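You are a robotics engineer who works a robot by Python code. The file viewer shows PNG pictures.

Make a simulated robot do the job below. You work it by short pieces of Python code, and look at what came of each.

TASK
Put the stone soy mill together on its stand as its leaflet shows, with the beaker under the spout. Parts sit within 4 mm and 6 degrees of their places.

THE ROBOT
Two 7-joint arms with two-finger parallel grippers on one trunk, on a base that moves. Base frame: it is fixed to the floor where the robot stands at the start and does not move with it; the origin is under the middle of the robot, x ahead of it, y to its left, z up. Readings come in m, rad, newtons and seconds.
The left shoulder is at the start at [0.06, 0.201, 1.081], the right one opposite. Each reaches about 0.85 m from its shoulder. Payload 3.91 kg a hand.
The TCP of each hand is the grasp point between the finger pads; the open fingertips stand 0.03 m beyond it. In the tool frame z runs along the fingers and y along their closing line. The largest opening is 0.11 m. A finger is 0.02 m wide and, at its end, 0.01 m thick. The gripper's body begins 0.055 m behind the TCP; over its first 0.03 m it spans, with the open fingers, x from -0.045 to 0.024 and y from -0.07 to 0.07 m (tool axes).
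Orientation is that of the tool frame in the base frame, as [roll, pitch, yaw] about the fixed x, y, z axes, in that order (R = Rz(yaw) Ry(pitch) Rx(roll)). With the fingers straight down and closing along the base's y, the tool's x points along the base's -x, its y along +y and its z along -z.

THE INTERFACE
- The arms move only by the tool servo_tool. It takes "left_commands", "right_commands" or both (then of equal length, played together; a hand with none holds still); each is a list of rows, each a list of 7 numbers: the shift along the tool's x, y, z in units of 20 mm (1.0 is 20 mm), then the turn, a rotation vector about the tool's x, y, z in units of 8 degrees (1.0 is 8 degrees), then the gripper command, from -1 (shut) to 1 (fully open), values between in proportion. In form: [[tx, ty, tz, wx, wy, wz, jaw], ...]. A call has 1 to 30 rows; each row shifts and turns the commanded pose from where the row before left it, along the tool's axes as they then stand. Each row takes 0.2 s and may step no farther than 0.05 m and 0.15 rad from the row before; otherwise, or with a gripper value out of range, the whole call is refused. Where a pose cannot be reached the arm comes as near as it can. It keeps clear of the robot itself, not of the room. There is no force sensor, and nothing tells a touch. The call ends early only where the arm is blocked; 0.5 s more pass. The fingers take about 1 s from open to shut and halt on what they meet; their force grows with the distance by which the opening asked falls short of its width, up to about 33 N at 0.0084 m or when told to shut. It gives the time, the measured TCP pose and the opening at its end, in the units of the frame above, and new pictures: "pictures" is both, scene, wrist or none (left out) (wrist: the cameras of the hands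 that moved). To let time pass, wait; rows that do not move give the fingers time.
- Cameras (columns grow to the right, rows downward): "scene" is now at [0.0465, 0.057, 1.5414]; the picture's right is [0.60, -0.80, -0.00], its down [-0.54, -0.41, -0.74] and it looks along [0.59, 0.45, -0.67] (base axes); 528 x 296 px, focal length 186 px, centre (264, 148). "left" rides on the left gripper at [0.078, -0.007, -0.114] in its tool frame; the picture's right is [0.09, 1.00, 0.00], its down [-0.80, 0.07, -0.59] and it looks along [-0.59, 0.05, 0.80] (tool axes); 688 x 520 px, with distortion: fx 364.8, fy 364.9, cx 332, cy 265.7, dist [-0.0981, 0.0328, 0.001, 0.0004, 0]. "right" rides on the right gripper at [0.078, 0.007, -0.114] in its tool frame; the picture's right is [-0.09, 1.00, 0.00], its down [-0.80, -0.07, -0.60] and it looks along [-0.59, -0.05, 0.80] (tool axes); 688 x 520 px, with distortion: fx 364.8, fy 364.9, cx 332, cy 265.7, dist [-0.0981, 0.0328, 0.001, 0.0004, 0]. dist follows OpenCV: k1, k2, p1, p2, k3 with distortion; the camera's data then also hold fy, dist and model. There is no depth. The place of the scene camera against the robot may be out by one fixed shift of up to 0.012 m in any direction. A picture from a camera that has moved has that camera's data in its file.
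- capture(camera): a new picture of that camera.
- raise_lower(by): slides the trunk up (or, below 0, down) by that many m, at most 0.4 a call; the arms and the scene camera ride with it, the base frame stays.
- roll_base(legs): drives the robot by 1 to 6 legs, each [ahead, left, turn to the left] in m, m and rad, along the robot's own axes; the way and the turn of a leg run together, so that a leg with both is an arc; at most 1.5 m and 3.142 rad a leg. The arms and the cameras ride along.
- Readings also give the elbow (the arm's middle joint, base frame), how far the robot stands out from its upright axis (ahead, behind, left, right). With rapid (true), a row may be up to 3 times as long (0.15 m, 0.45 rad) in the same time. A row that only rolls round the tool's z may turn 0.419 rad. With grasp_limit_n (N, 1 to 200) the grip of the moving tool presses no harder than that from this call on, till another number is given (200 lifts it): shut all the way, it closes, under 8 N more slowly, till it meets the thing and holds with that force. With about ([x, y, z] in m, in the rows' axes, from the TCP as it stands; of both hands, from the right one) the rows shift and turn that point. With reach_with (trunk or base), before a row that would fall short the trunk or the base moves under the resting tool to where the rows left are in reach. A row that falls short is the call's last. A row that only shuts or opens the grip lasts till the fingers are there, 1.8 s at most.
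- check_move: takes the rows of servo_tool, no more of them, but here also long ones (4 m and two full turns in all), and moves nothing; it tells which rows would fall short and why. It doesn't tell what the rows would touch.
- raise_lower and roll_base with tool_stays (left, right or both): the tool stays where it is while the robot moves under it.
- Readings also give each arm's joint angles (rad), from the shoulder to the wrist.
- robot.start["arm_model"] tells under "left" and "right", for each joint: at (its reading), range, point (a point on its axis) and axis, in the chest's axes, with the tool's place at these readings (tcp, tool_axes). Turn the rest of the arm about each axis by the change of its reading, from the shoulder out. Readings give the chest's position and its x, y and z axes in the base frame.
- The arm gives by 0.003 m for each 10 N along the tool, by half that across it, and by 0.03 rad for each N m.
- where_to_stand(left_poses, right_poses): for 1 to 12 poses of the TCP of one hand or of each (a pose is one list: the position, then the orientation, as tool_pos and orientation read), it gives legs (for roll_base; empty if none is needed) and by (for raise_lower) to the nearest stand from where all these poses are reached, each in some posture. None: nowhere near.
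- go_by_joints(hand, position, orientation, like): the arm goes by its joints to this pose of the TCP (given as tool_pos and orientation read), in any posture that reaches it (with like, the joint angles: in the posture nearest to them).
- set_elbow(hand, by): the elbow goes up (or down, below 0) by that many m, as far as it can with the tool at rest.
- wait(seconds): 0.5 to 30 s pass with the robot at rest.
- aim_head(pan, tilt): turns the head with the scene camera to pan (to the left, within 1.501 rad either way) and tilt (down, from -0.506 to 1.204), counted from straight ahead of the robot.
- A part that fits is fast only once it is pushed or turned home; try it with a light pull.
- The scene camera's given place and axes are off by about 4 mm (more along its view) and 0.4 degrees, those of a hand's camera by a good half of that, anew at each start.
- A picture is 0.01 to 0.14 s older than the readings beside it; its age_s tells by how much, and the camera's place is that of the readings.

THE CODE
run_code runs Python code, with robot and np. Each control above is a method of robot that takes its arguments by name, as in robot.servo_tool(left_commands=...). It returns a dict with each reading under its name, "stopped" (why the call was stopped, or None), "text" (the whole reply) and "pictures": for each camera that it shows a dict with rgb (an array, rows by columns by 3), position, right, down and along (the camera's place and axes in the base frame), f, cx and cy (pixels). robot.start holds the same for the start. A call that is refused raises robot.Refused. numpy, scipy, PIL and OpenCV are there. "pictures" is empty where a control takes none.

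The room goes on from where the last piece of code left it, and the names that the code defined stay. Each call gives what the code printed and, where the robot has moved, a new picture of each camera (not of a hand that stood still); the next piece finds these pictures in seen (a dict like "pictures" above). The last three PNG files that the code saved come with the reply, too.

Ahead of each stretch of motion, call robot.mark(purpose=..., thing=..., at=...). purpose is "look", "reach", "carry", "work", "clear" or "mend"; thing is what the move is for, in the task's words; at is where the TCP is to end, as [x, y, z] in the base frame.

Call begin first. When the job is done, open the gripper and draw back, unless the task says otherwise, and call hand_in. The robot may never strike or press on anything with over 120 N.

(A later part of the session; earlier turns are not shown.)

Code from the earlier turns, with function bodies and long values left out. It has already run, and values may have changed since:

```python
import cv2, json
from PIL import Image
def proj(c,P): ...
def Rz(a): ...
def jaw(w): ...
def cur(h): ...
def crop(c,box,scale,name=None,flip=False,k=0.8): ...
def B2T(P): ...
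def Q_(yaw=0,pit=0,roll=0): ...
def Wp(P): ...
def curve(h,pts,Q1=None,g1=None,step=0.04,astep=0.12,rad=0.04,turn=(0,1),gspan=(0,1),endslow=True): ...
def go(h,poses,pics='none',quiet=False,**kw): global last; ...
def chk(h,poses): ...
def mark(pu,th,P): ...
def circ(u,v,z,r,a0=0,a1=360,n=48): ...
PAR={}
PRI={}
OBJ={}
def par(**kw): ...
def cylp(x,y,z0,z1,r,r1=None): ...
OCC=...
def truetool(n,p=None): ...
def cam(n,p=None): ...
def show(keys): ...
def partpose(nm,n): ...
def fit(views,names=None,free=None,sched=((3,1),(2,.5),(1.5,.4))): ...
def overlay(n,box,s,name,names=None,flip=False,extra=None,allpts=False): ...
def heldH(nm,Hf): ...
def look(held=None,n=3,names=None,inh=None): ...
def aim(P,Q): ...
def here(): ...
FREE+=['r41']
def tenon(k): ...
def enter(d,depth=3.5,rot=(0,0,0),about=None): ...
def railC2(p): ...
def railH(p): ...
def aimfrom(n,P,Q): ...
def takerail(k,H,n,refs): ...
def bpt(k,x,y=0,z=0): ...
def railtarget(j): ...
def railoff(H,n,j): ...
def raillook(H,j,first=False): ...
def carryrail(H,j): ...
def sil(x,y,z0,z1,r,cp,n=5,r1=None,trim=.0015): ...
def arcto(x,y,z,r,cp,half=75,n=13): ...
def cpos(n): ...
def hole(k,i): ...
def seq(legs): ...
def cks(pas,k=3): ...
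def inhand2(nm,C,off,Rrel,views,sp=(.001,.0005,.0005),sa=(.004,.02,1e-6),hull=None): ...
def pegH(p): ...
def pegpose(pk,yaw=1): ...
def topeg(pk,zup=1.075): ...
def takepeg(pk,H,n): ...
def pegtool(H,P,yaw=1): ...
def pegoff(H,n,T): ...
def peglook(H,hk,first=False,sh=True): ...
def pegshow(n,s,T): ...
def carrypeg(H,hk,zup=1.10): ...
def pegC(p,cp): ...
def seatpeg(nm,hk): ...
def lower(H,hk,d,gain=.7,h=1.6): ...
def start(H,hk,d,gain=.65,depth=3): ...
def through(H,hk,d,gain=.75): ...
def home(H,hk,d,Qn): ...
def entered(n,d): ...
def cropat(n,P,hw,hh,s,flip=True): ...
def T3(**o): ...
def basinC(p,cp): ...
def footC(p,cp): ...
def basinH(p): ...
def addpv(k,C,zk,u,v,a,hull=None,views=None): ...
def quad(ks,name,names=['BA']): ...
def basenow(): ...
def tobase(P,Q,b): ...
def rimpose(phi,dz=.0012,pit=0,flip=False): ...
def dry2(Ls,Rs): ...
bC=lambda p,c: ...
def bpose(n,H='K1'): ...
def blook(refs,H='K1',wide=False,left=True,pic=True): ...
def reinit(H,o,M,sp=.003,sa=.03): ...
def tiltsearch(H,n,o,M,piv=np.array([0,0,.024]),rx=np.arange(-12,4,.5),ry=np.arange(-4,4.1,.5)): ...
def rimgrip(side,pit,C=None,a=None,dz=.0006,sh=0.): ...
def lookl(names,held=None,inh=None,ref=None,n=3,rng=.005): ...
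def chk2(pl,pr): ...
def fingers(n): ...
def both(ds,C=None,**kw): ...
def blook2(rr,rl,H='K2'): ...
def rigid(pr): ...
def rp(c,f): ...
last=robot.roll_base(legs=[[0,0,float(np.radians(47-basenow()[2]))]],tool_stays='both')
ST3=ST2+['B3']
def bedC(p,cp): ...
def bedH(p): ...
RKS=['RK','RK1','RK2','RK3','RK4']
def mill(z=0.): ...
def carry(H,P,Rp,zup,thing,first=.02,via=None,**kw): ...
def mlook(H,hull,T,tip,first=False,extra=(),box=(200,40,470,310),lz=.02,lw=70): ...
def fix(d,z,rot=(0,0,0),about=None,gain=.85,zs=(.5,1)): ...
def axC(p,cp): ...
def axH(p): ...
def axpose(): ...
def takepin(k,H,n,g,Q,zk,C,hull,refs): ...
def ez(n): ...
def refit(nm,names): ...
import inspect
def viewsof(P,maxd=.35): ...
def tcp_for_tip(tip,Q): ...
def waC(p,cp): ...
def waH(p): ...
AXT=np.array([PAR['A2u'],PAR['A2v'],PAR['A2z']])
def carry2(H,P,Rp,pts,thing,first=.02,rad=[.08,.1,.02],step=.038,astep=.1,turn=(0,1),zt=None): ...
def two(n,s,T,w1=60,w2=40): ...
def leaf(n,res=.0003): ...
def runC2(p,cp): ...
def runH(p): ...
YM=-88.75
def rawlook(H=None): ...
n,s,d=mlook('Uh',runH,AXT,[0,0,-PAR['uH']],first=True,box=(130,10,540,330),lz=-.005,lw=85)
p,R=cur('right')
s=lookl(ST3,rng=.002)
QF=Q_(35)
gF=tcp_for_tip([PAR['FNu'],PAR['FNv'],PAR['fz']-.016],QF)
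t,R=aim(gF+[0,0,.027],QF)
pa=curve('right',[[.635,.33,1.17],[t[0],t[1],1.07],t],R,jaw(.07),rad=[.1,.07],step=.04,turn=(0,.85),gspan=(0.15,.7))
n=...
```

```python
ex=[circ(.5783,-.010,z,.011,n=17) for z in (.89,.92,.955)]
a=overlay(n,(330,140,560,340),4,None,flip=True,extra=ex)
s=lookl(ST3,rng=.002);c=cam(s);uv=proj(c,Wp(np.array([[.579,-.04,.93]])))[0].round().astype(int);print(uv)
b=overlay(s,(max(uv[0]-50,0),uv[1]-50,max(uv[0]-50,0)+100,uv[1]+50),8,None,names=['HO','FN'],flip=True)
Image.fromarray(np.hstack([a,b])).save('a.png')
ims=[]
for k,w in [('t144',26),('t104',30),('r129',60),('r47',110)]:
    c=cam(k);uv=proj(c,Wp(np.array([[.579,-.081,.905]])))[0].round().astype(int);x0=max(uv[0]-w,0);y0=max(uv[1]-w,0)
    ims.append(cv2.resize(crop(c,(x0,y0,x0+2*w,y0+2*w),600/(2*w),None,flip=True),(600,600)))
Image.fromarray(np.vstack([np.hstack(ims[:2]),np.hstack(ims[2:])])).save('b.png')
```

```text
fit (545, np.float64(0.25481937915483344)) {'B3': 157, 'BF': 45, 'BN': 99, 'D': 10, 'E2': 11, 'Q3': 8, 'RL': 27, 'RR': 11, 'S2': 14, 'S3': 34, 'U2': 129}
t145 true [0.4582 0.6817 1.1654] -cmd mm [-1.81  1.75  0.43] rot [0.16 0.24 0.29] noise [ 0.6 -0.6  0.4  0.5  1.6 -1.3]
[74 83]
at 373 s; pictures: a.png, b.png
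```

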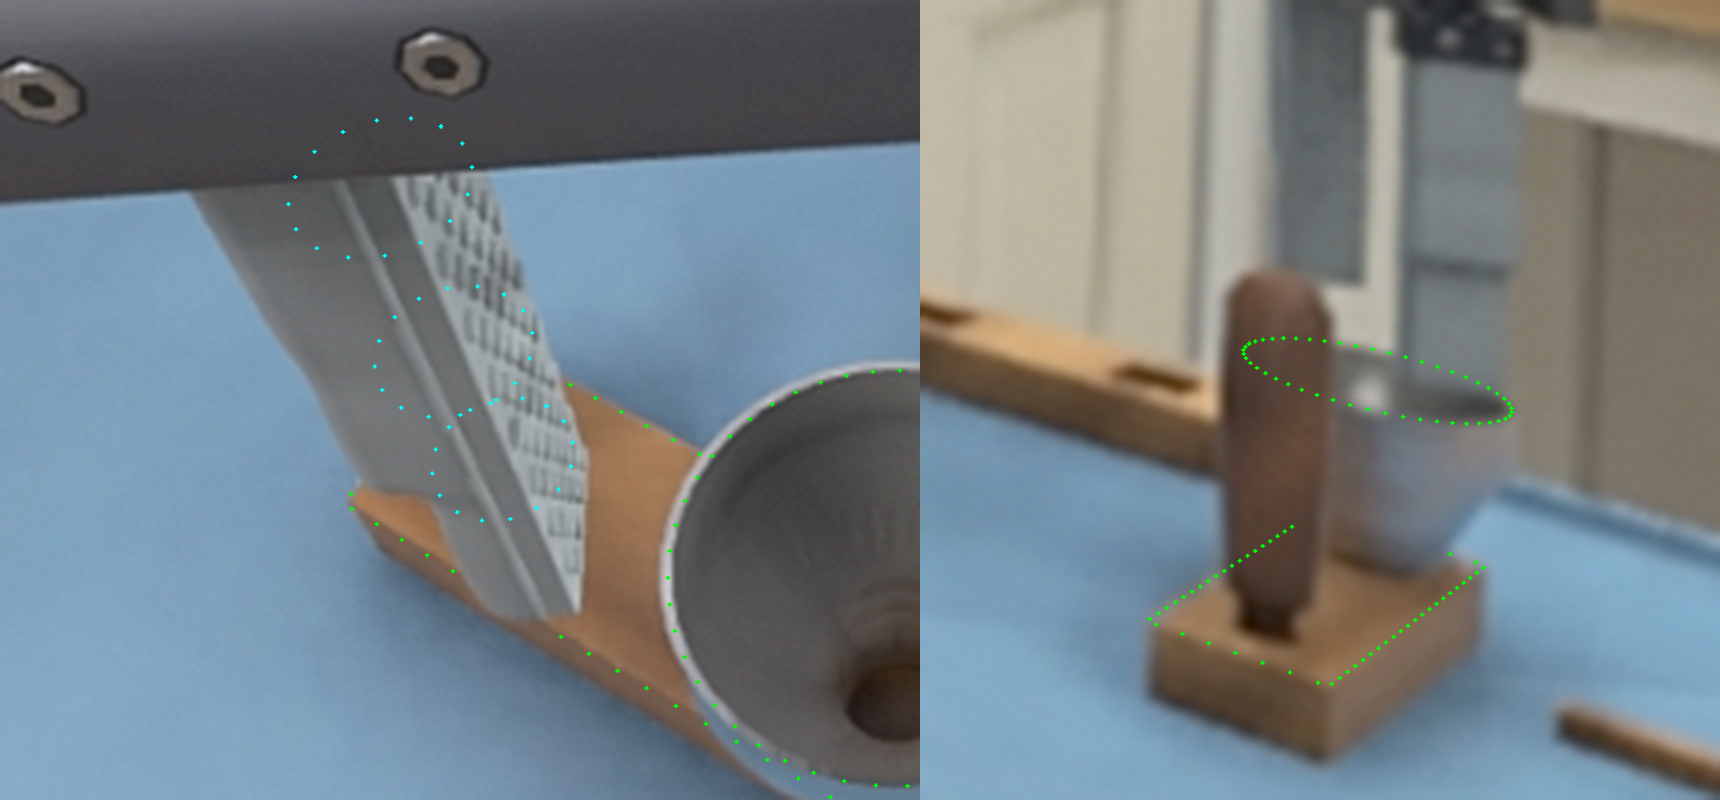

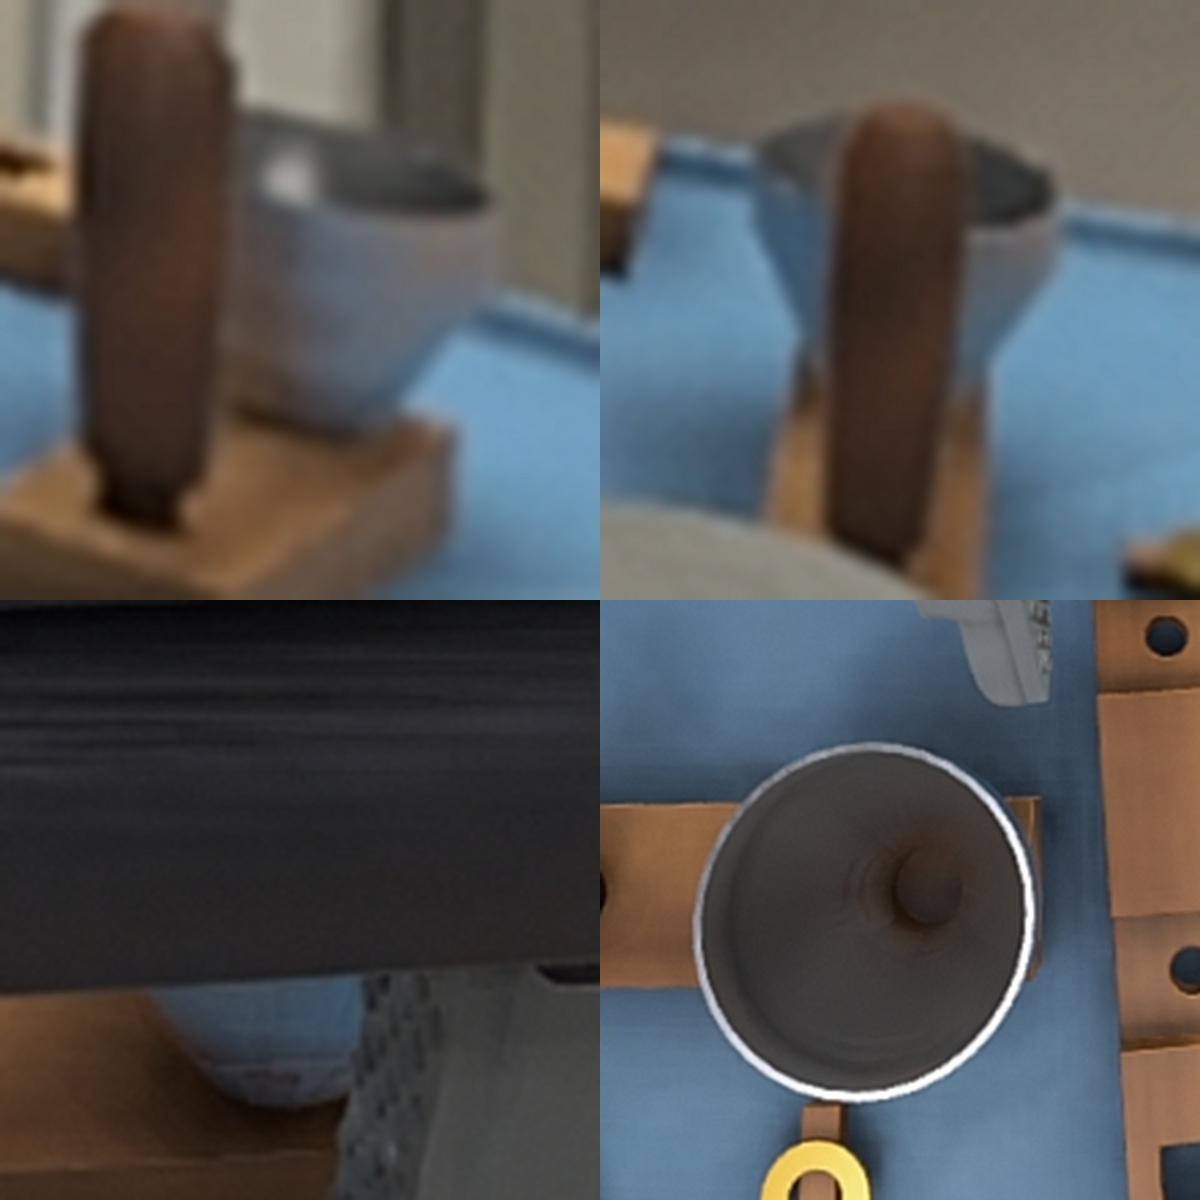

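```python
par(fO=(.028,.0005),fr=(.0267,.0005),fc=(.011,.003),fs=(.042,.001),fS=(.014,.002),fq=(.010,.0003),fL=(.057,.004),fi=(.0085,.001))
def fuC(p,cp):
    a0=np.degrees(np.arctan2(cp[1],cp[0]));e=np.degrees(np.arctan2(cp[2],np.hypot(cp[0],cp[1])))
    out=[circ(0,0,0,p['fO'],a0+75,a0+285,25),circ(0,0,0,p['fr'],n=41)]
    if e>35: out+=[circ(0,0,-p['fc'],p['fO'],a0-55,a0+55,13)]
    else: out+=sil(0,0,-p['fc'],0,p['fO'],cp,4)+sil(0,0,-p['fs'],-p['fc'],p['fS'],cp,9,r1=p['fO'],trim=.003)+sil(0,0,-p['fL'],-p['fs'],p['fq'],cp,7)+[circ(0,0,-p['fL'],p['fq'],a0-60,a0+60,7)]
    return out
def fuH(p): return [cylp(0,0,-p['fs'],-p['fc'],p['fS']-.0008,p['fO']-.0008),cylp(0,0,-p['fc'],-.0015,p['fO']-.0008)]
addpv('FN',fuC,'fz',PAR['FNu'],PAR['FNv'],0,None,OBJ['FN']['t']);PRI['FNa']=(0,1e-6)
fit(['r145','r47','r3'],['FN','HO','PR']+[k for k in RKS if k!='PR'],lambda k:k in('FNu','FNv','fz','fO','fr','fc') or k.startswith('r145_'),((2,1),(1.5,.4),(1.2,.3)));show(['FNu','FNv','fz','fO','fr','fc'])
FREE.append(n)
gF=tcp_for_tip([PAR['FNu'],PAR['FNv'],PAR['fz']-.016],QF)
gc,Qc=aimfrom(n,gF,QF);p0=here();gc=gc+.15*np.r_[(p0-gc)[:2],0];print(gc,p0)
pa=curve('right',[gc+[0,0,.6*(p0-gc)[2]],gc],Qc,jaw(.066),step=0.012,rad=.006);go('right',pa+[(pa[-1][0],Qc,-1)],grasp_limit_n=20)
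OBJ['FN']['t'][1]=last['clock']-0.5
n=look(names=['HO','PR']+[k for k in RKS if k!='PR'])
t,R=truetool(n);off=R.T@(Wp([PAR['FNu'],PAR['FNv'],PAR['fz']])-t);print('off',off*1000);off[1]=.0005
z=R.T@[0,0,1.];z[1]=0;z/=np.linalg.norm(z);y=np.array([0,1.,0]);Rr=np.c_[np.cross(y,z),y,z]
inhand2('Fh',fuC,off,Rr,[n],sp=(.001,.0005,.001),sa=(.01,.02,1e-6),hull=None)
fit([n],['Fh'],lambda x:x.startswith('Fh'),((2,1),(1.5,.4)));show([x for x in PAR if x.startswith('Fh')])
overlay(n,(200,90,470,310),4,'a.png',flip=True)
```

```text
fit (420, np.float64(0.17374195621116456)) {'FN': 186, 'HO': 71, 'PR': 19, 'RK': 144}
FNu=578.34±0.05  FNv=-80.48±0.07  fz=927.28±0.19  fO=26.77±0.09  fr=26.58±0.05  fc=15.95±0.64
[ 0.5789 -0.0786  0.9409] [ 0.5788 -0.0795  0.9675]
right t 375.6 at [ 0.5766 -0.0811  0.9406] err mm [-2.3 -2.4 -0.3] rot [-0.16  0.24  0.16] open 0.0545
fit (91, np.float64(0.16195347979212096)) {'RK': 60, 'HO': 12, 'PR': 19}
r146 true [ 0.5774 -0.0813  0.9407] -cmd mm [-1.47 -2.62 -0.22] rot [-0.26  0.08  0.14] noise [-0.2 -0.2 -0.2 -0.9 -0.4 -0.5]
off [-1.1729  0.198  13.4197]
fit (59, np.float64(0.18328893587448453)) {'Fh': 59}
Fhp0=-0.81±0.13  Fhr0=-0.92±6.02  Fhp1=0.36±0.07  Fhr1=-9.11±7.06  Fhp2=13.71±0.28  Fhr2=0.00±0.00
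at 376 s; pictures: scene, right, a.png
```

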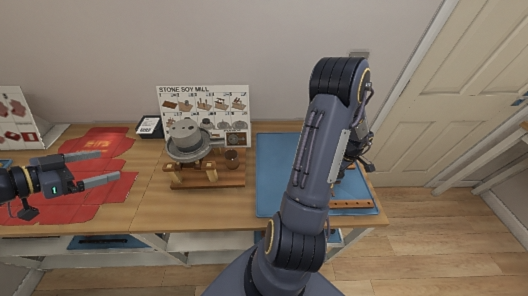

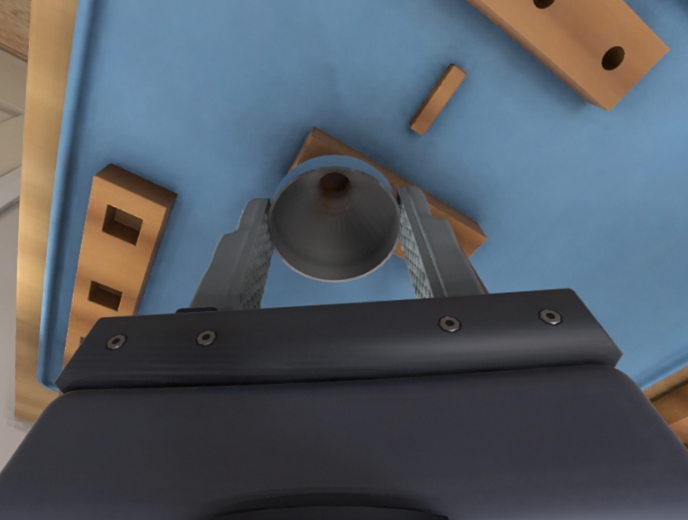

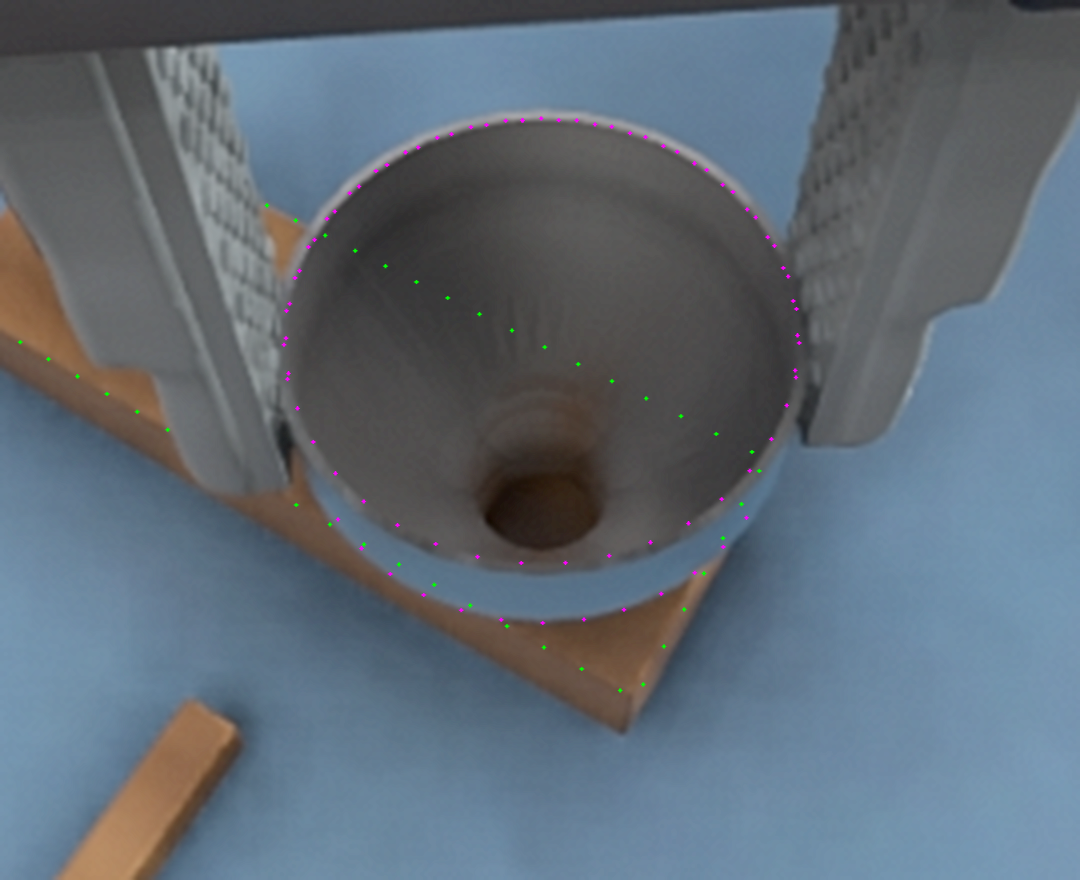

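```python
par(fO=(.0277,.0001),fr=(.0265,.0002),fc=(.012,.002));
def fuC(p,cp):
    a0=np.degrees(np.arctan2(cp[1],cp[0]));e=np.degrees(np.arctan2(cp[2],np.hypot(cp[0],cp[1])))
    if e>35: return [circ(0,0,0,p['fO'],a0-50,a0+50,13),circ(0,0,0,p['fr'],a0+85,a0+275,25),circ(0,0,-p['fc'],p['fO'],a0-55,a0+55,13)]
    return [circ(0,0,0,p['fO'],a0+100,a0+260,13)]+sil(0,0,-p['fc'],0,p['fO'],cp,4)+sil(0,0,-p['fs'],-p['fc'],p['fS'],cp,9,r1=p['fO'],trim=.003)+sil(0,0,-p['fL'],-p['fs'],p['fq'],cp,7)+[circ(0,0,-p['fL'],p['fq'],a0-60,a0+60,7)]
inhand2('Fh',fuC,off,Rr,[n],sp=(.001,.0005,.0005),sa=(.005,.01,1e-6),hull=None)
fit([n],['Fh'],lambda x:x.startswith('Fh') or x in('fr','fc'),((2,1),(1.5,.4)));show([x for x in PAR if x.startswith('Fh')]+['fr','fc'])
P,M=partpose('Fh',n);yf=np.degrees(np.arctan2(M[1,0],M[0,0]));print(P,np.degrees(M[:2,2]),yf)
def hole(d): return np.array([PAR['U2u']+d*np.cos(PAR['U2a']),PAR['U2v']+d*np.sin(PAR['U2a']),PAR['U2z']])
HF=hole(PAR['ud1']);HH=hole(-PAR['ud2']);print(HF,HH)
pa,t=carry2('Fh',HF+[0,0,.060+.006],Rz(yf),[1.12,[.625,.25,1.222],1.222],'funnel',first=.024,rad=[.07,.1,.015])
print(np.array([B2T(x[0]) for x in pa]).round(3))
if chk('right',pa):
    mark('carry','funnel',t);go('right',pa);print(last['right_joint angles'])
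    n=look(heldH('Fh',fuH(PAR)),names=ST3,inh='Fh');s=lookl(ST3,inh='Fh',ref=n,rng=.002)
    two(n,s,HF+[0,0,.03],110,55)
```

```text
fit (41, np.float64(0.059159547108863536)) {'Fh': 41}
Fhp0=-0.61±0.20  Fhr0=0.17±4.51  Fhp1=0.39±0.09  Fhr1=-3.79±6.13  Fhp2=13.26±0.39  Fhr2=-0.00±0.00  fr=26.58±0.14  fc=12.49±0.42
[ 0.5778 -0.0806  0.9274] [-0.4005  0.1932] 34.97953496972342
[0.6584 0.4865 1.1206] [0.6571 0.5475 1.1206]
[0.6604 0.4866 1.1984] 24
[[ 0.579 -0.079  0.949]
 [ 0.579 -0.079  0.957]
 [ 0.579 -0.079  0.965]
 [ 0.579 -0.079  0.983]
 [ 0.579 -0.079  1.02 ]
 [ 0.579 -0.078  1.057]
 [ 0.58  -0.07   1.093]
 [ 0.583 -0.048  1.122]
 [ 0.588 -0.016  1.139]
 [ 0.593  0.019  1.15 ]
 [ 0.598  0.054  1.161]
 [ 0.602  0.089  1.172]
 [ 0.607  0.124  1.183]
 [ 0.612  0.159  1.194]
 [ 0.617  0.195  1.204]
 [ 0.622  0.231  1.211]
 [ 0.628  0.267  1.217]
 [ 0.633  0.303  1.22 ]
 [ 0.638  0.34   1.222]
 [ 0.644  0.376  1.222]
 [ 0.649  0.413  1.222]
 [ 0.655  0.449  1.222]
 [ 0.66   0.484  1.216]
 [ 0.66   0.487  1.198]]
right t 380.9 at [0.6583 0.4847 1.1981] err mm [-2.1 -1.9 -0.3] rot [ 0.05  0.08 -0.11] open 0.0545
[-0.047, 0.572, 0.017, 1.009, -0.358, 1.578, 0.278]
fit (309, np.float64(0.3394668413481648)) {'D': 24, 'BF': 25, 'BN': 29, 'RL': 7, 'BE': 16, 'B3': 145, 'U2': 63}
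r147 true [0.6583 0.4847 1.1985] -cmd mm [-2.08 -1.96  0.12] rot [-0.    0.17 -0.13] noise [ 0.  -0.4  0.8  0.6 -0.4 -1.2]
fit (545, np.float64(0.2604637864183306)) {'B3': 158, 'BF': 44, 'BN': 97, 'D': 10, 'E2': 11, 'Q3': 8, 'RL': 27, 'RR': 11, 'S2': 15, 'S3': 34, 'U2': 130}
t147 true [0.4575 0.682  1.1657] -cmd mm [-2.54  2.03  0.69] rot [0.14 0.2  0.29] noise [ 0.6 -0.7  0.5  0.3  1.6 -1.4]
at 381 s; pictures: scene, right, a.png
```

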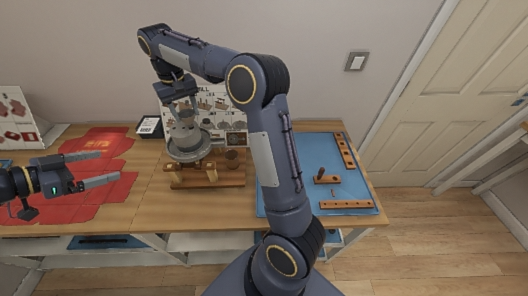

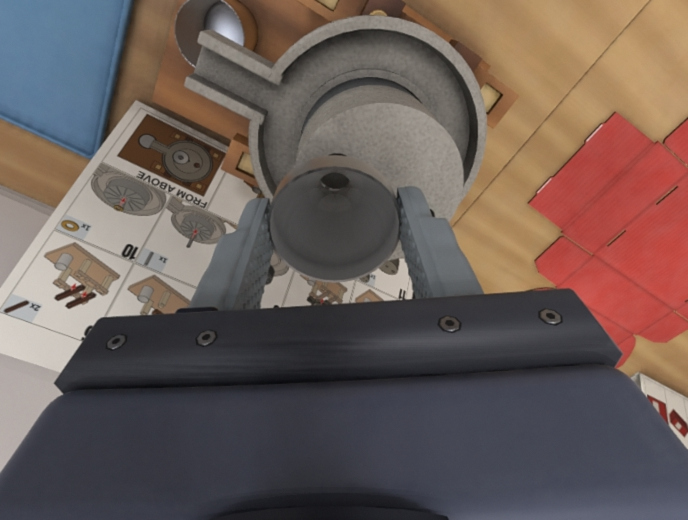

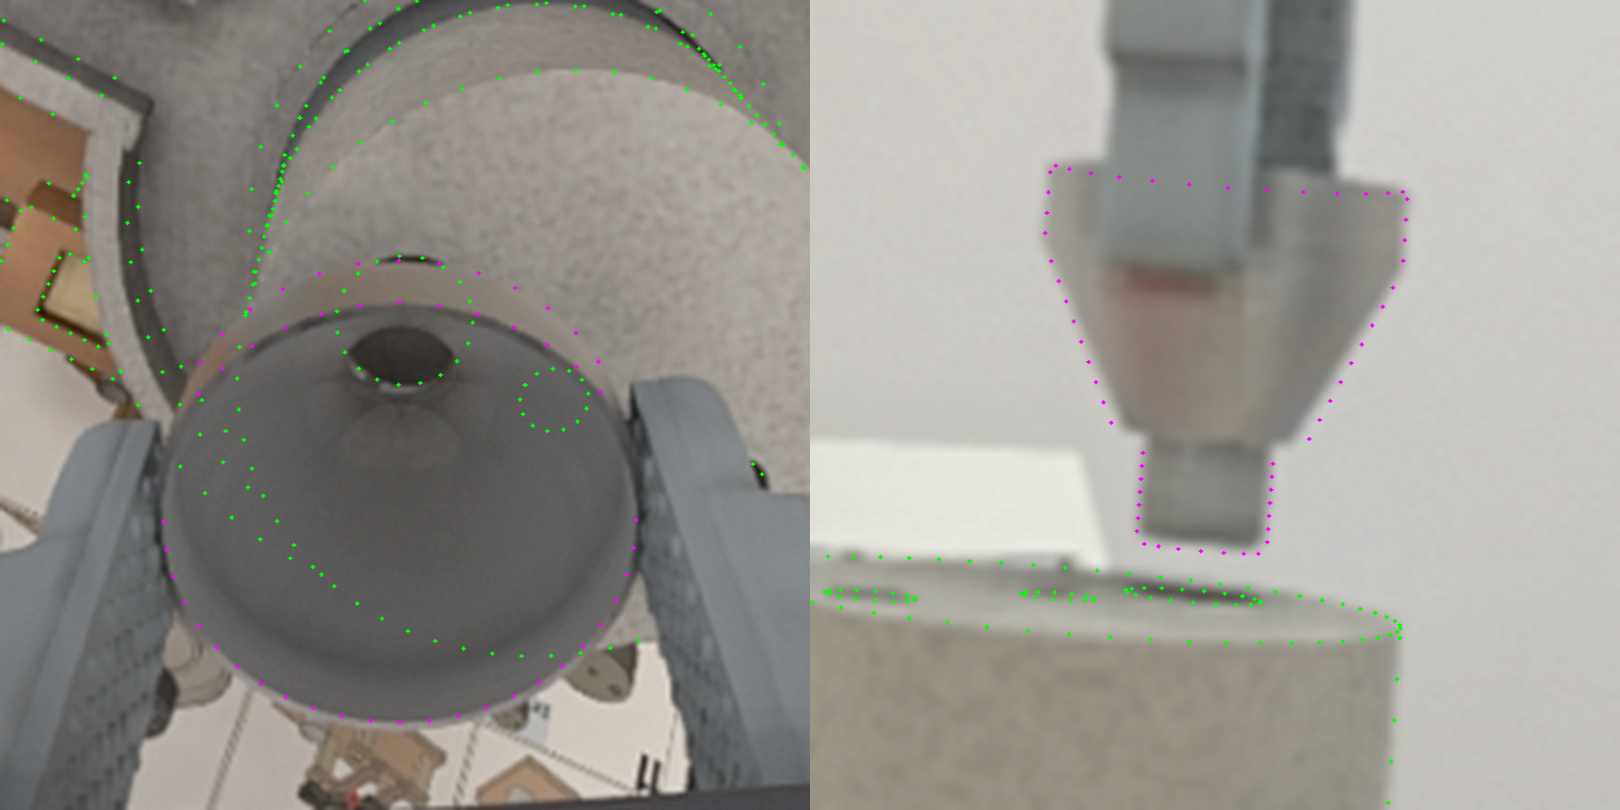

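```python
FREE.append(n)
par(fs=(.040,.0005),fS=(.0128,.002),fq=(.0098,.0005),fL=(.056,.002));PRI['Fhr0']=(0,.01);PRI['Fhr1']=(0,.02)
def fitF(n,s,first,T=None):
    fit([n,s],['Fh']+ST3,lambda k:k.startswith((n+'_',s+'_')) or (first and (k[:2]=='Fh' or k in('fS','fq','fL','fc'))),((2,.6),(1.5,.4),(1.2,.3)))
    P,M=partpose('Fh',n);d=(P+M@np.array([0,0,-PAR['fL']])-HF)*1000;print('off',d.round(2),'lean',np.degrees(M[:2,2]).round(2));two(n,s,HF+[0,0,.025],90,45);return d
d=fitF(n,s,True);show([x for x in PAR if x.startswith('Fh')]+['fS','fq','fL','fc'])
```

```text
fit (895, np.float64(0.2427069966772204)) {'B3': 284, 'BE': 14, 'BF': 70, 'BN': 125, 'D': 32, 'E2': 11, 'Fh': 84, 'Q3': 8, 'RL': 30, 'RR': 12, 'S2': 15, 'S3': 34, 'U2': 176}
off [ 0.13 -0.76  8.53] lean [ 0.   -0.23]
Fhp0=-0.64±0.11  Fhr0=-2.10±6.38  Fhp1=0.33±0.09  Fhr1=-5.47±3.54  Fhp2=13.18±0.21  Fhr2=0.00±0.00  fS=12.99±0.39  fq=9.70±0.18  fL=56.20±0.36  fc=12.45±0.48
at 381 s; pictures: a.png
```

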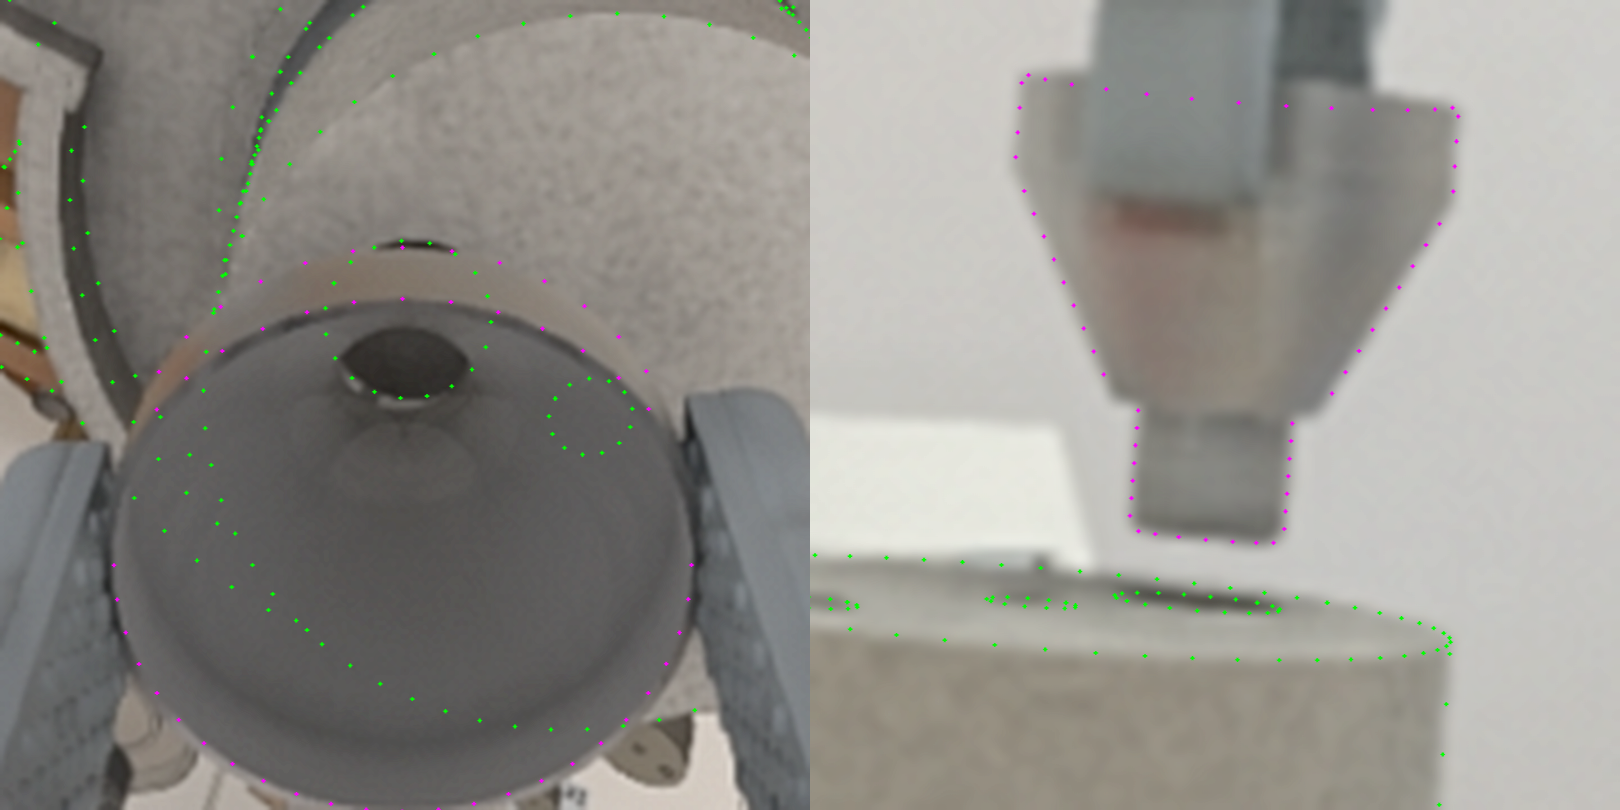

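```python
mark('carry','funnel',here()+[0,.0007,-.0245])
fix(d,7.2,gain=.6,zs=(.55,1))
def lookF():
    n=look(heldH('Fh',fuH(PAR)),names=ST3,inh='Fh');s=lookl(ST3,inh='Fh',ref=n,rng=.002);return n,s,fitF(n,s,False)
n,s,d=lookF()
```

```text
right t 381.7 at [0.6586 0.4867 1.19  ] err mm [-1.7 -0.4 -1.2] rot [ 0.05  0.08 -0.11] open 0.0545
fit (294, np.float64(0.3603214269559796)) {'D': 24, 'BF': 22, 'BN': 26, 'RL': 7, 'BE': 15, 'B3': 143, 'U2': 57}
r148 true [0.6586 0.4859 1.1904] -cmd mm [-1.68 -1.14 -0.79] rot [-0.08  0.18 -0.14] noise [ 0.3 -0.1  0.1  1.6  0.  -1.1]
fit (544, np.float64(0.2459058215634879)) {'B3': 154, 'BF': 44, 'BN': 96, 'D': 10, 'E2': 12, 'Q3': 8, 'RL': 27, 'RR': 11, 'S2': 15, 'S3': 34, 'U2': 133}
t148 true [0.4575 0.6825 1.1654] -cmd mm [-2.47  2.48  0.43] rot [0.12 0.22 0.3 ] noise [ 0.5 -0.6  0.5  0.4  1.6 -1.2]
fit (856, np.float64(0.2254701579334893)) {'B3': 273, 'BE': 9, 'BF': 70, 'BN': 123, 'D': 29, 'E2': 11, 'Fh': 80, 'Q3': 8, 'RL': 32, 'RR': 11, 'S2': 15, 'S3': 32, 'U2': 163}
off [0.44 0.42 0.38] lean [ 0.01 -0.15]
at 382 s; pictures: scene, right, a.png
```

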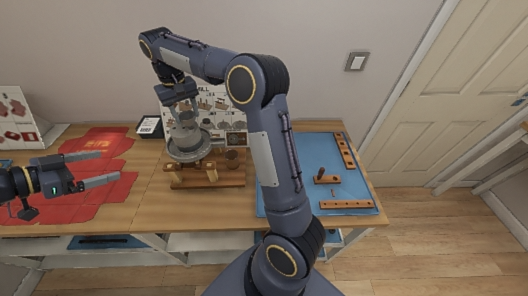

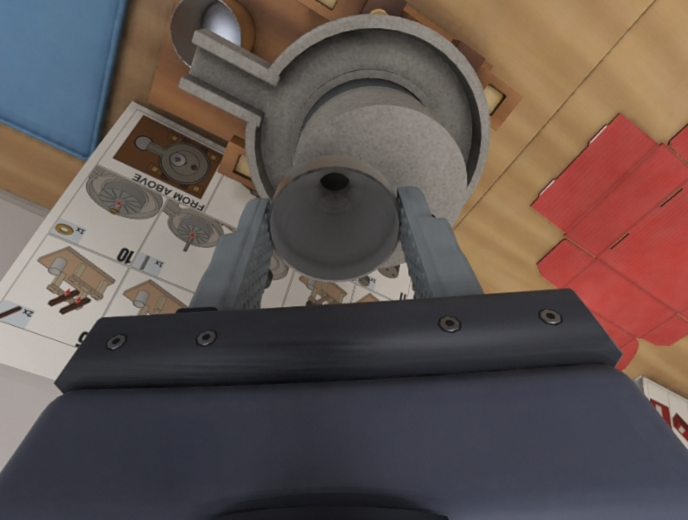

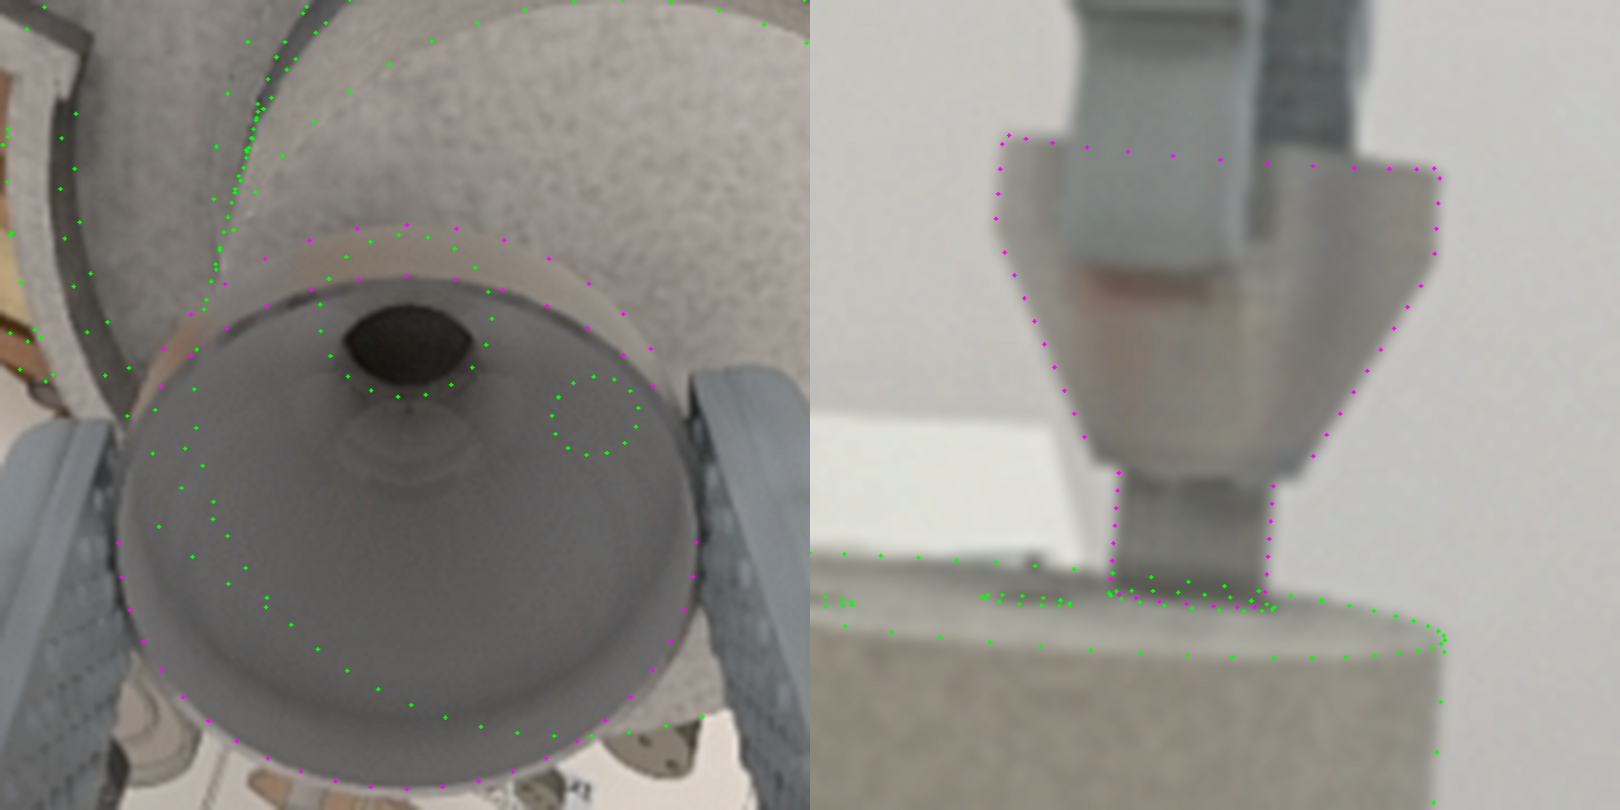

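```python
fix(d,5,gain=.6,zs=(.4,1))
n,s,d=lookF()
```

```text
right t 382.5 at [0.6585 0.4861 1.1861] err mm [-1.5 -0.7 -0.1] rot [ 0.02  0.13 -0.11] open 0.0545
fit (291, np.float64(0.31499686709976754)) {'D': 24, 'BF': 22, 'BN': 29, 'RL': 6, 'BE': 14, 'B3': 143, 'U2': 53}
r149 true [0.6586 0.4857 1.1862] -cmd mm [-1.37 -1.1   0.08] rot [-0.02  0.16 -0.1 ] noise [ 0.3 -0.1  1.4  1.2 -0.6 -1.6]
fit (538, np.float64(0.2619598059607511)) {'B3': 153, 'BF': 45, 'BN': 96, 'D': 9, 'E2': 10, 'Q3': 8, 'RL': 27, 'RR': 12, 'S2': 15, 'S3': 33, 'U2': 130}
t149 true [0.4575 0.6825 1.1652] -cmd mm [-2.51  2.47  0.22] rot [0.11 0.18 0.3 ] noise [ 0.6 -0.7  0.3  0.2  1.  -1.3]
fit (859, np.float64(0.24166023917579854)) {'B3': 275, 'BE': 9, 'BF': 68, 'BN': 126, 'D': 24, 'E2': 9, 'Fh': 79, 'Q3': 8, 'RL': 30, 'RR': 11, 'S2': 16, 'S3': 32, 'U2': 172}
off [ 0.58  0.26 -3.74] lean [ 0.02 -0.21]
at 383 s; pictures: scene, right, a.png
```

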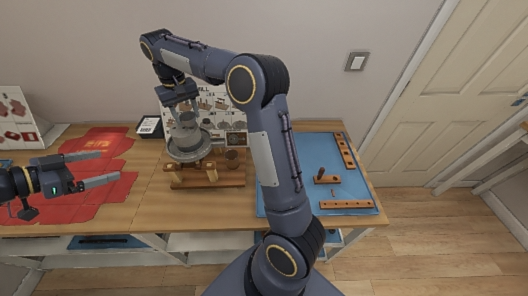

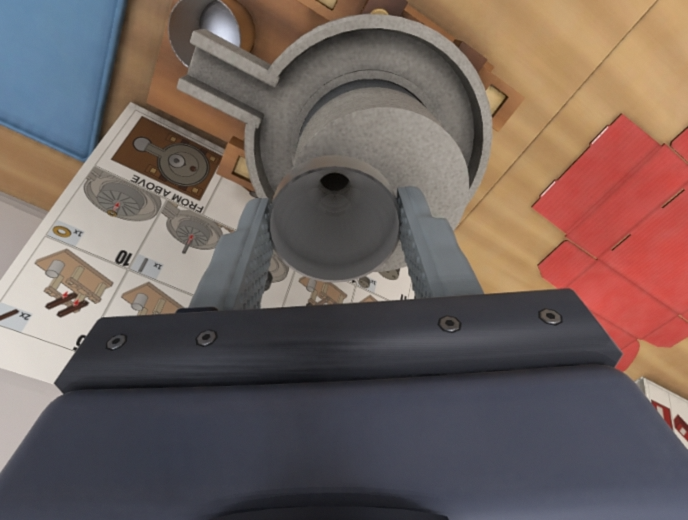

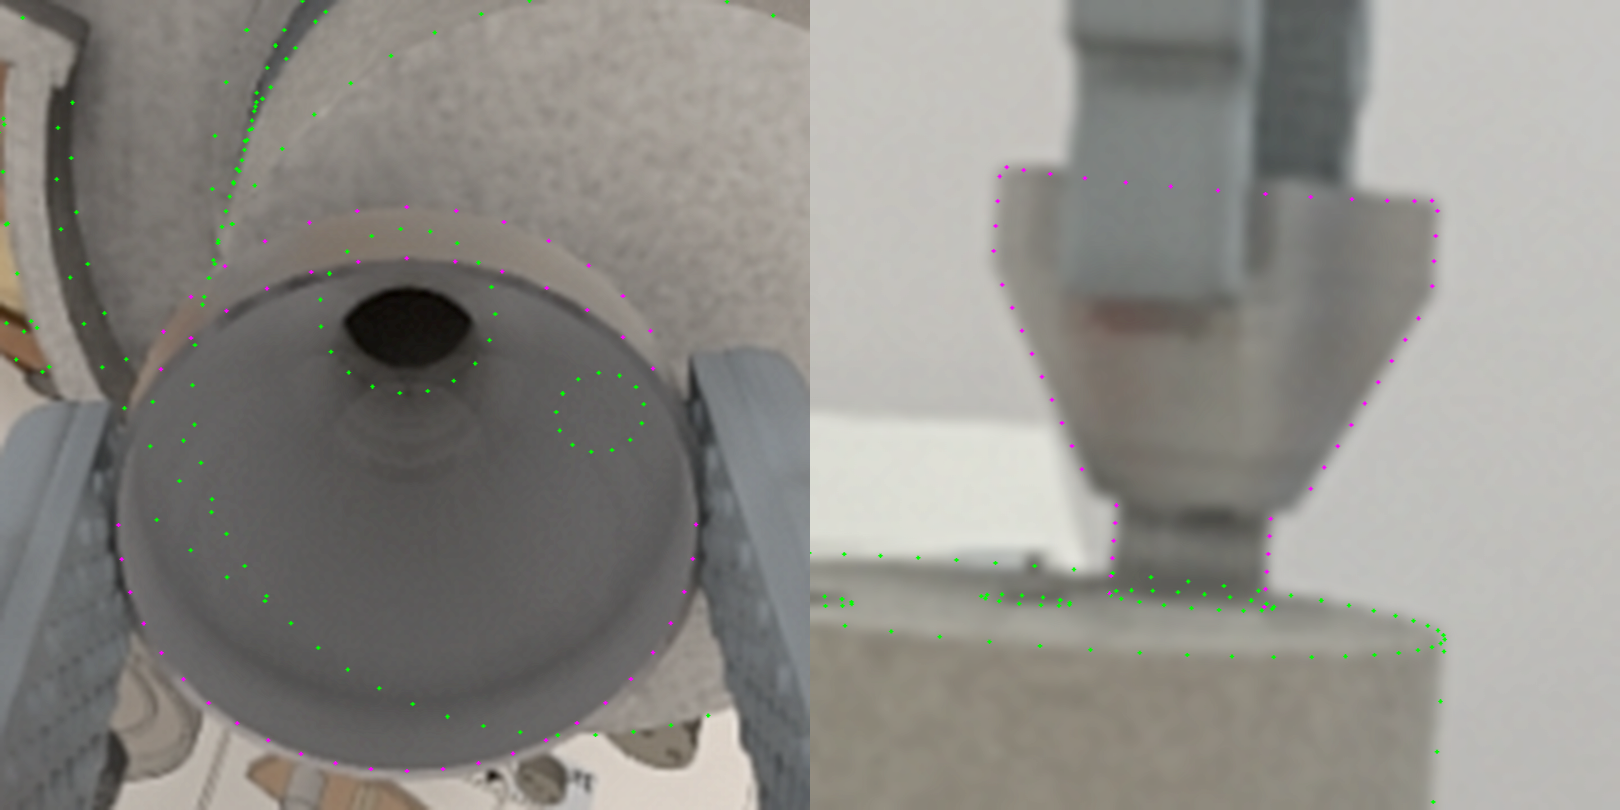

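```python
fix(d,14.6,gain=.6,zs=(.35,.7,.9,1))
n,s,d=lookF()
```

```text
right t 383.5 at [0.6581 0.4852 1.1735] err mm [-1.6 -1.5  1.9] rot [ 0.18  0.1  -0.17] open 0.0545
fit (293, np.float64(0.30656487198149934)) {'D': 24, 'BF': 23, 'BN': 28, 'RL': 6, 'BE': 13, 'B3': 139, 'U2': 60}
r150 true [0.6583 0.4856 1.1742] -cmd mm [-1.36 -1.06  2.65] rot [ 0.13  0.09 -0.16] noise [-0.6  0.  -0.2 -0.4  1.2 -1.3]
fit (543, np.float64(0.28291158861593135)) {'B3': 159, 'BF': 42, 'BN': 97, 'D': 9, 'E2': 13, 'Q3': 8, 'RL': 27, 'RR': 11, 'S2': 15, 'S3': 34, 'U2': 128}
t150 true [0.4571 0.6823 1.1654] -cmd mm [-2.89  2.33  0.43] rot [0.1  0.17 0.28] noise [0.6 0.3 0.2 0.8 1.  0.3]
fit (885, np.float64(0.24595454556326857)) {'B3': 282, 'BE': 12, 'BF': 68, 'BN': 123, 'D': 30, 'E2': 15, 'Fh': 75, 'Q3': 8, 'RL': 31, 'RR': 12, 'S2': 15, 'S3': 34, 'U2': 180}
off [  0.3    0.21 -15.76] lean [-0.07 -0.4 ]
at 384 s; pictures: scene, right, a.png
```

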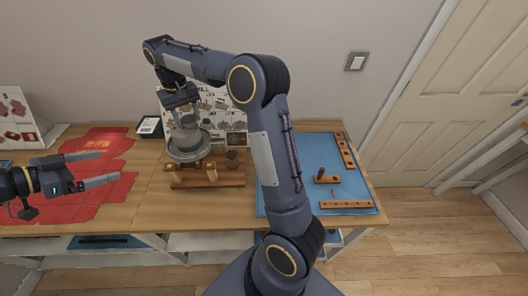

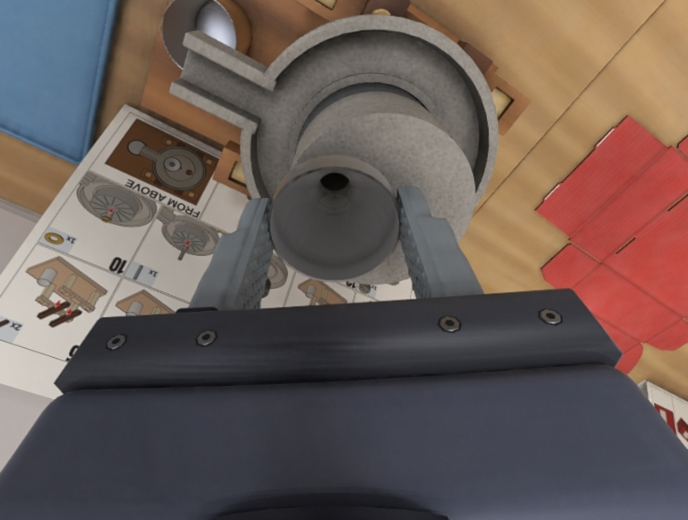

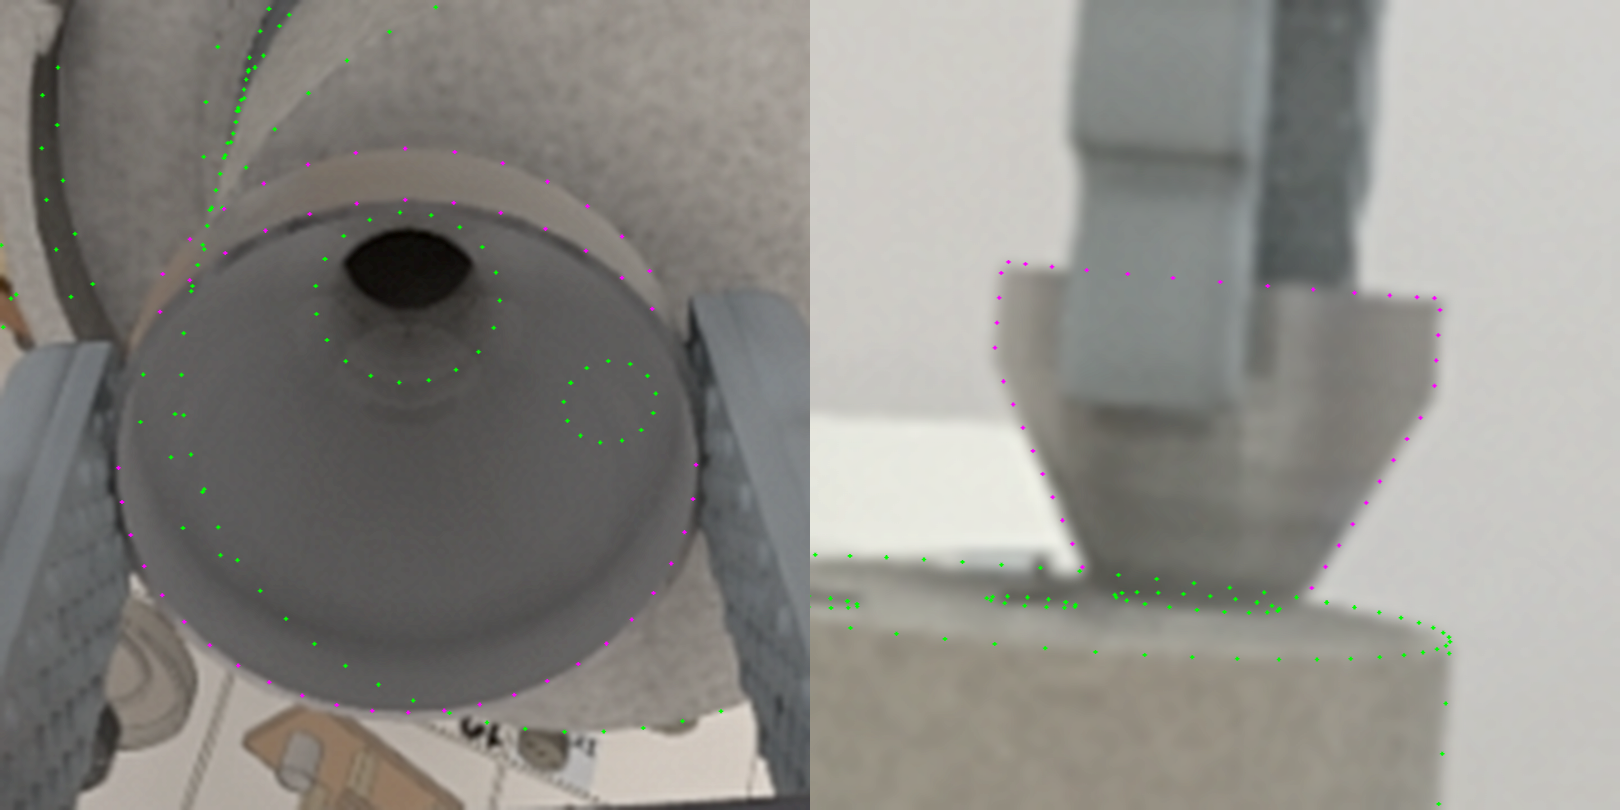

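```python
mark('clear','funnel',here()+[0,0,.035]);p,R=cur('right')
go('right',[(p+[0,0,.001],R,jaw(.07))]*2+[(p+[0,0,.008],R,jaw(.07)),(p+[0,0,.022],R,jaw(.07)),(p+[0,0,.036],R,jaw(.07))],grasp_limit_n=200)
par(F2z=(PAR['U2z']+.040,.002));addpv('F2',fuC,'F2z',HF[0],HF[1],0,fuH,[last['clock']-1,1e9]);PRI['F2a']=(0,1e-6)
ST3.append('F2')
n=look(names=ST3);s=lookl(ST3,rng=.002);FREE.append(n)
ks=['F2u','F2v','F2z','U2u','U2v','U2z','U2a']
fit([n,s],ST3,lambda k:k in ks or k.startswith((n+'_',s+'_')),((2,.6),(1.5,.4),(1.2,.3)));show(ks)
HH=hole(-PAR['ud2']);print(HH,hole(PAR['ud1']))
two(n,s,AXT+[0,0,.035],130,70)
# handle model from stored + present views
par(hdz=(.962,.003),hdr=(.0065,.002),hdR=(.011,.002),hds=(.009,.002),hdp=(.006,.0005),hdB=(.070,.004),hdL=(.093,.004),hd1=(.008,.003),hd2=(.042,.01))
def hdC(p,cp):
    a0=np.degrees(np.arctan2(cp[1],cp[0]));e=np.degrees(np.arctan2(cp[2],np.hypot(cp[0],cp[1])))
    out=[circ(0,0,0,p['hdr'],n=21)] if e>35 else [circ(0,0,0,p['hdr'],a0+130,a0+230,5)]
    out+=sil(0,0,-p['hd2'],-p['hd1'],p['hdR'],cp,10)+sil(0,0,-p['hdB'],-p['hd2'],p['hds'],cp,9,r1=p['hdR'],trim=.002)
    out+=sil(0,0,-p['hdL']+.001,-p['hdB'],p['hdp'],cp,9)+[circ(0,0,-p['hdL'],p['hdp']-.0005,a0-45,a0+45,5),circ(0,0,-p['hdB'],p['hds'],a0-50,a0+50,7)]
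    return out
def hdH(p): return [np.r_[cylp(0,0,-p['hd2'],-p['hd1'],p['hdR']-.0005),cylp(0,0,-p['hdB'],0,p['hds']-.0005,p['hdr']-.0005)]]
addpv('HD',hdC,'hdz',.5783,-.009,0,hdH);PRI['HDa']=(0,1e-6);OCC[1]=(OCC[1][0],[-1,-1])
vs=['r47','r3','t104','t145',s];ks=['HDu','HDv','hdz','hdr','hdR','hds','hdB']
fit(vs,['HD'],lambda k:k in ks,((3,1),(2,.6),(1.5,.4)));show(ks)
ims=[]
for k,w in [('r47',130),('r3',50),('t104',40),(s,40)]:
    c=cam(k);uv=proj(c,Wp(np.array([[.579,-.009,.925]])))[0].round().astype(int);x0=int(np.clip(uv[0]-w,0,688-2*w));y0=max(uv[1]-w,0)
    ims.append(cv2.resize(overlay(k,(x0,y0,x0+2*w,y0+2*w),700/(2*w),None,names=['HD','HO'],flip=True),(700,700)))
Image.fromarray(np.vstack([np.hstack(ims[:2]),np.hstack(ims[2:])])).save('b.png')
```

```text
right t 385.1 at [0.6576 0.4857 1.207 ] err mm [-2.1 -1.  -0.6] rot [0.17 0.1  0.35] open 0.0706
fit (338, np.float64(0.3483232116418685)) {'D': 23, 'BF': 21, 'BN': 26, 'RL': 8, 'BE': 10, 'B3': 144, 'U2': 64, 'F2': 42}
r151 true [0.6586 0.4844 1.2068] -cmd mm [-1.06 -2.27 -0.74] rot [0.33 0.   0.31] noise [-0.7 -0.5  0.9  2.  -1.6  1.8]
fit (562, np.float64(0.26220955670171214)) {'B3': 152, 'BF': 45, 'BN': 98, 'D': 9, 'E2': 11, 'F2': 39, 'Q3': 8, 'RL': 27, 'RR': 11, 'S2': 16, 'S3': 34, 'U2': 112}
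t151 true [0.4576 0.6824 1.1654] -cmd mm [-2.4   2.36  0.37] rot [0.14 0.19 0.29] noise [0.6 0.1 0.2 1.7 1.  0.3]
fit (865, np.float64(0.21156612101631356)) {'B3': 280, 'BE': 11, 'BF': 68, 'BN': 122, 'D': 24, 'E2': 9, 'F2': 81, 'Q3': 8, 'RL': 32, 'RR': 11, 'S2': 15, 'S3': 32, 'U2': 172}
F2u=658.43±0.15  F2v=487.25±0.15  F2z=1161.45±0.19  U2u=657.47±0.11  U2v=513.92±0.12  U2z=1120.80±0.12  U2a=-84.72±2.75
[0.6543 0.5478 1.1208] [0.66   0.487  1.1208]
fit (248, np.float64(0.29719518079167195)) {'HD': 248}
HDu=578.28±0.05  HDv=-8.24±0.07  hdz=962.52±0.17  hdr=6.40±0.08  hdR=10.87±0.06  hds=7.64±0.15  hdB=76.18±0.36
at 385 s; pictures: scene, right, a.png, b.png
```

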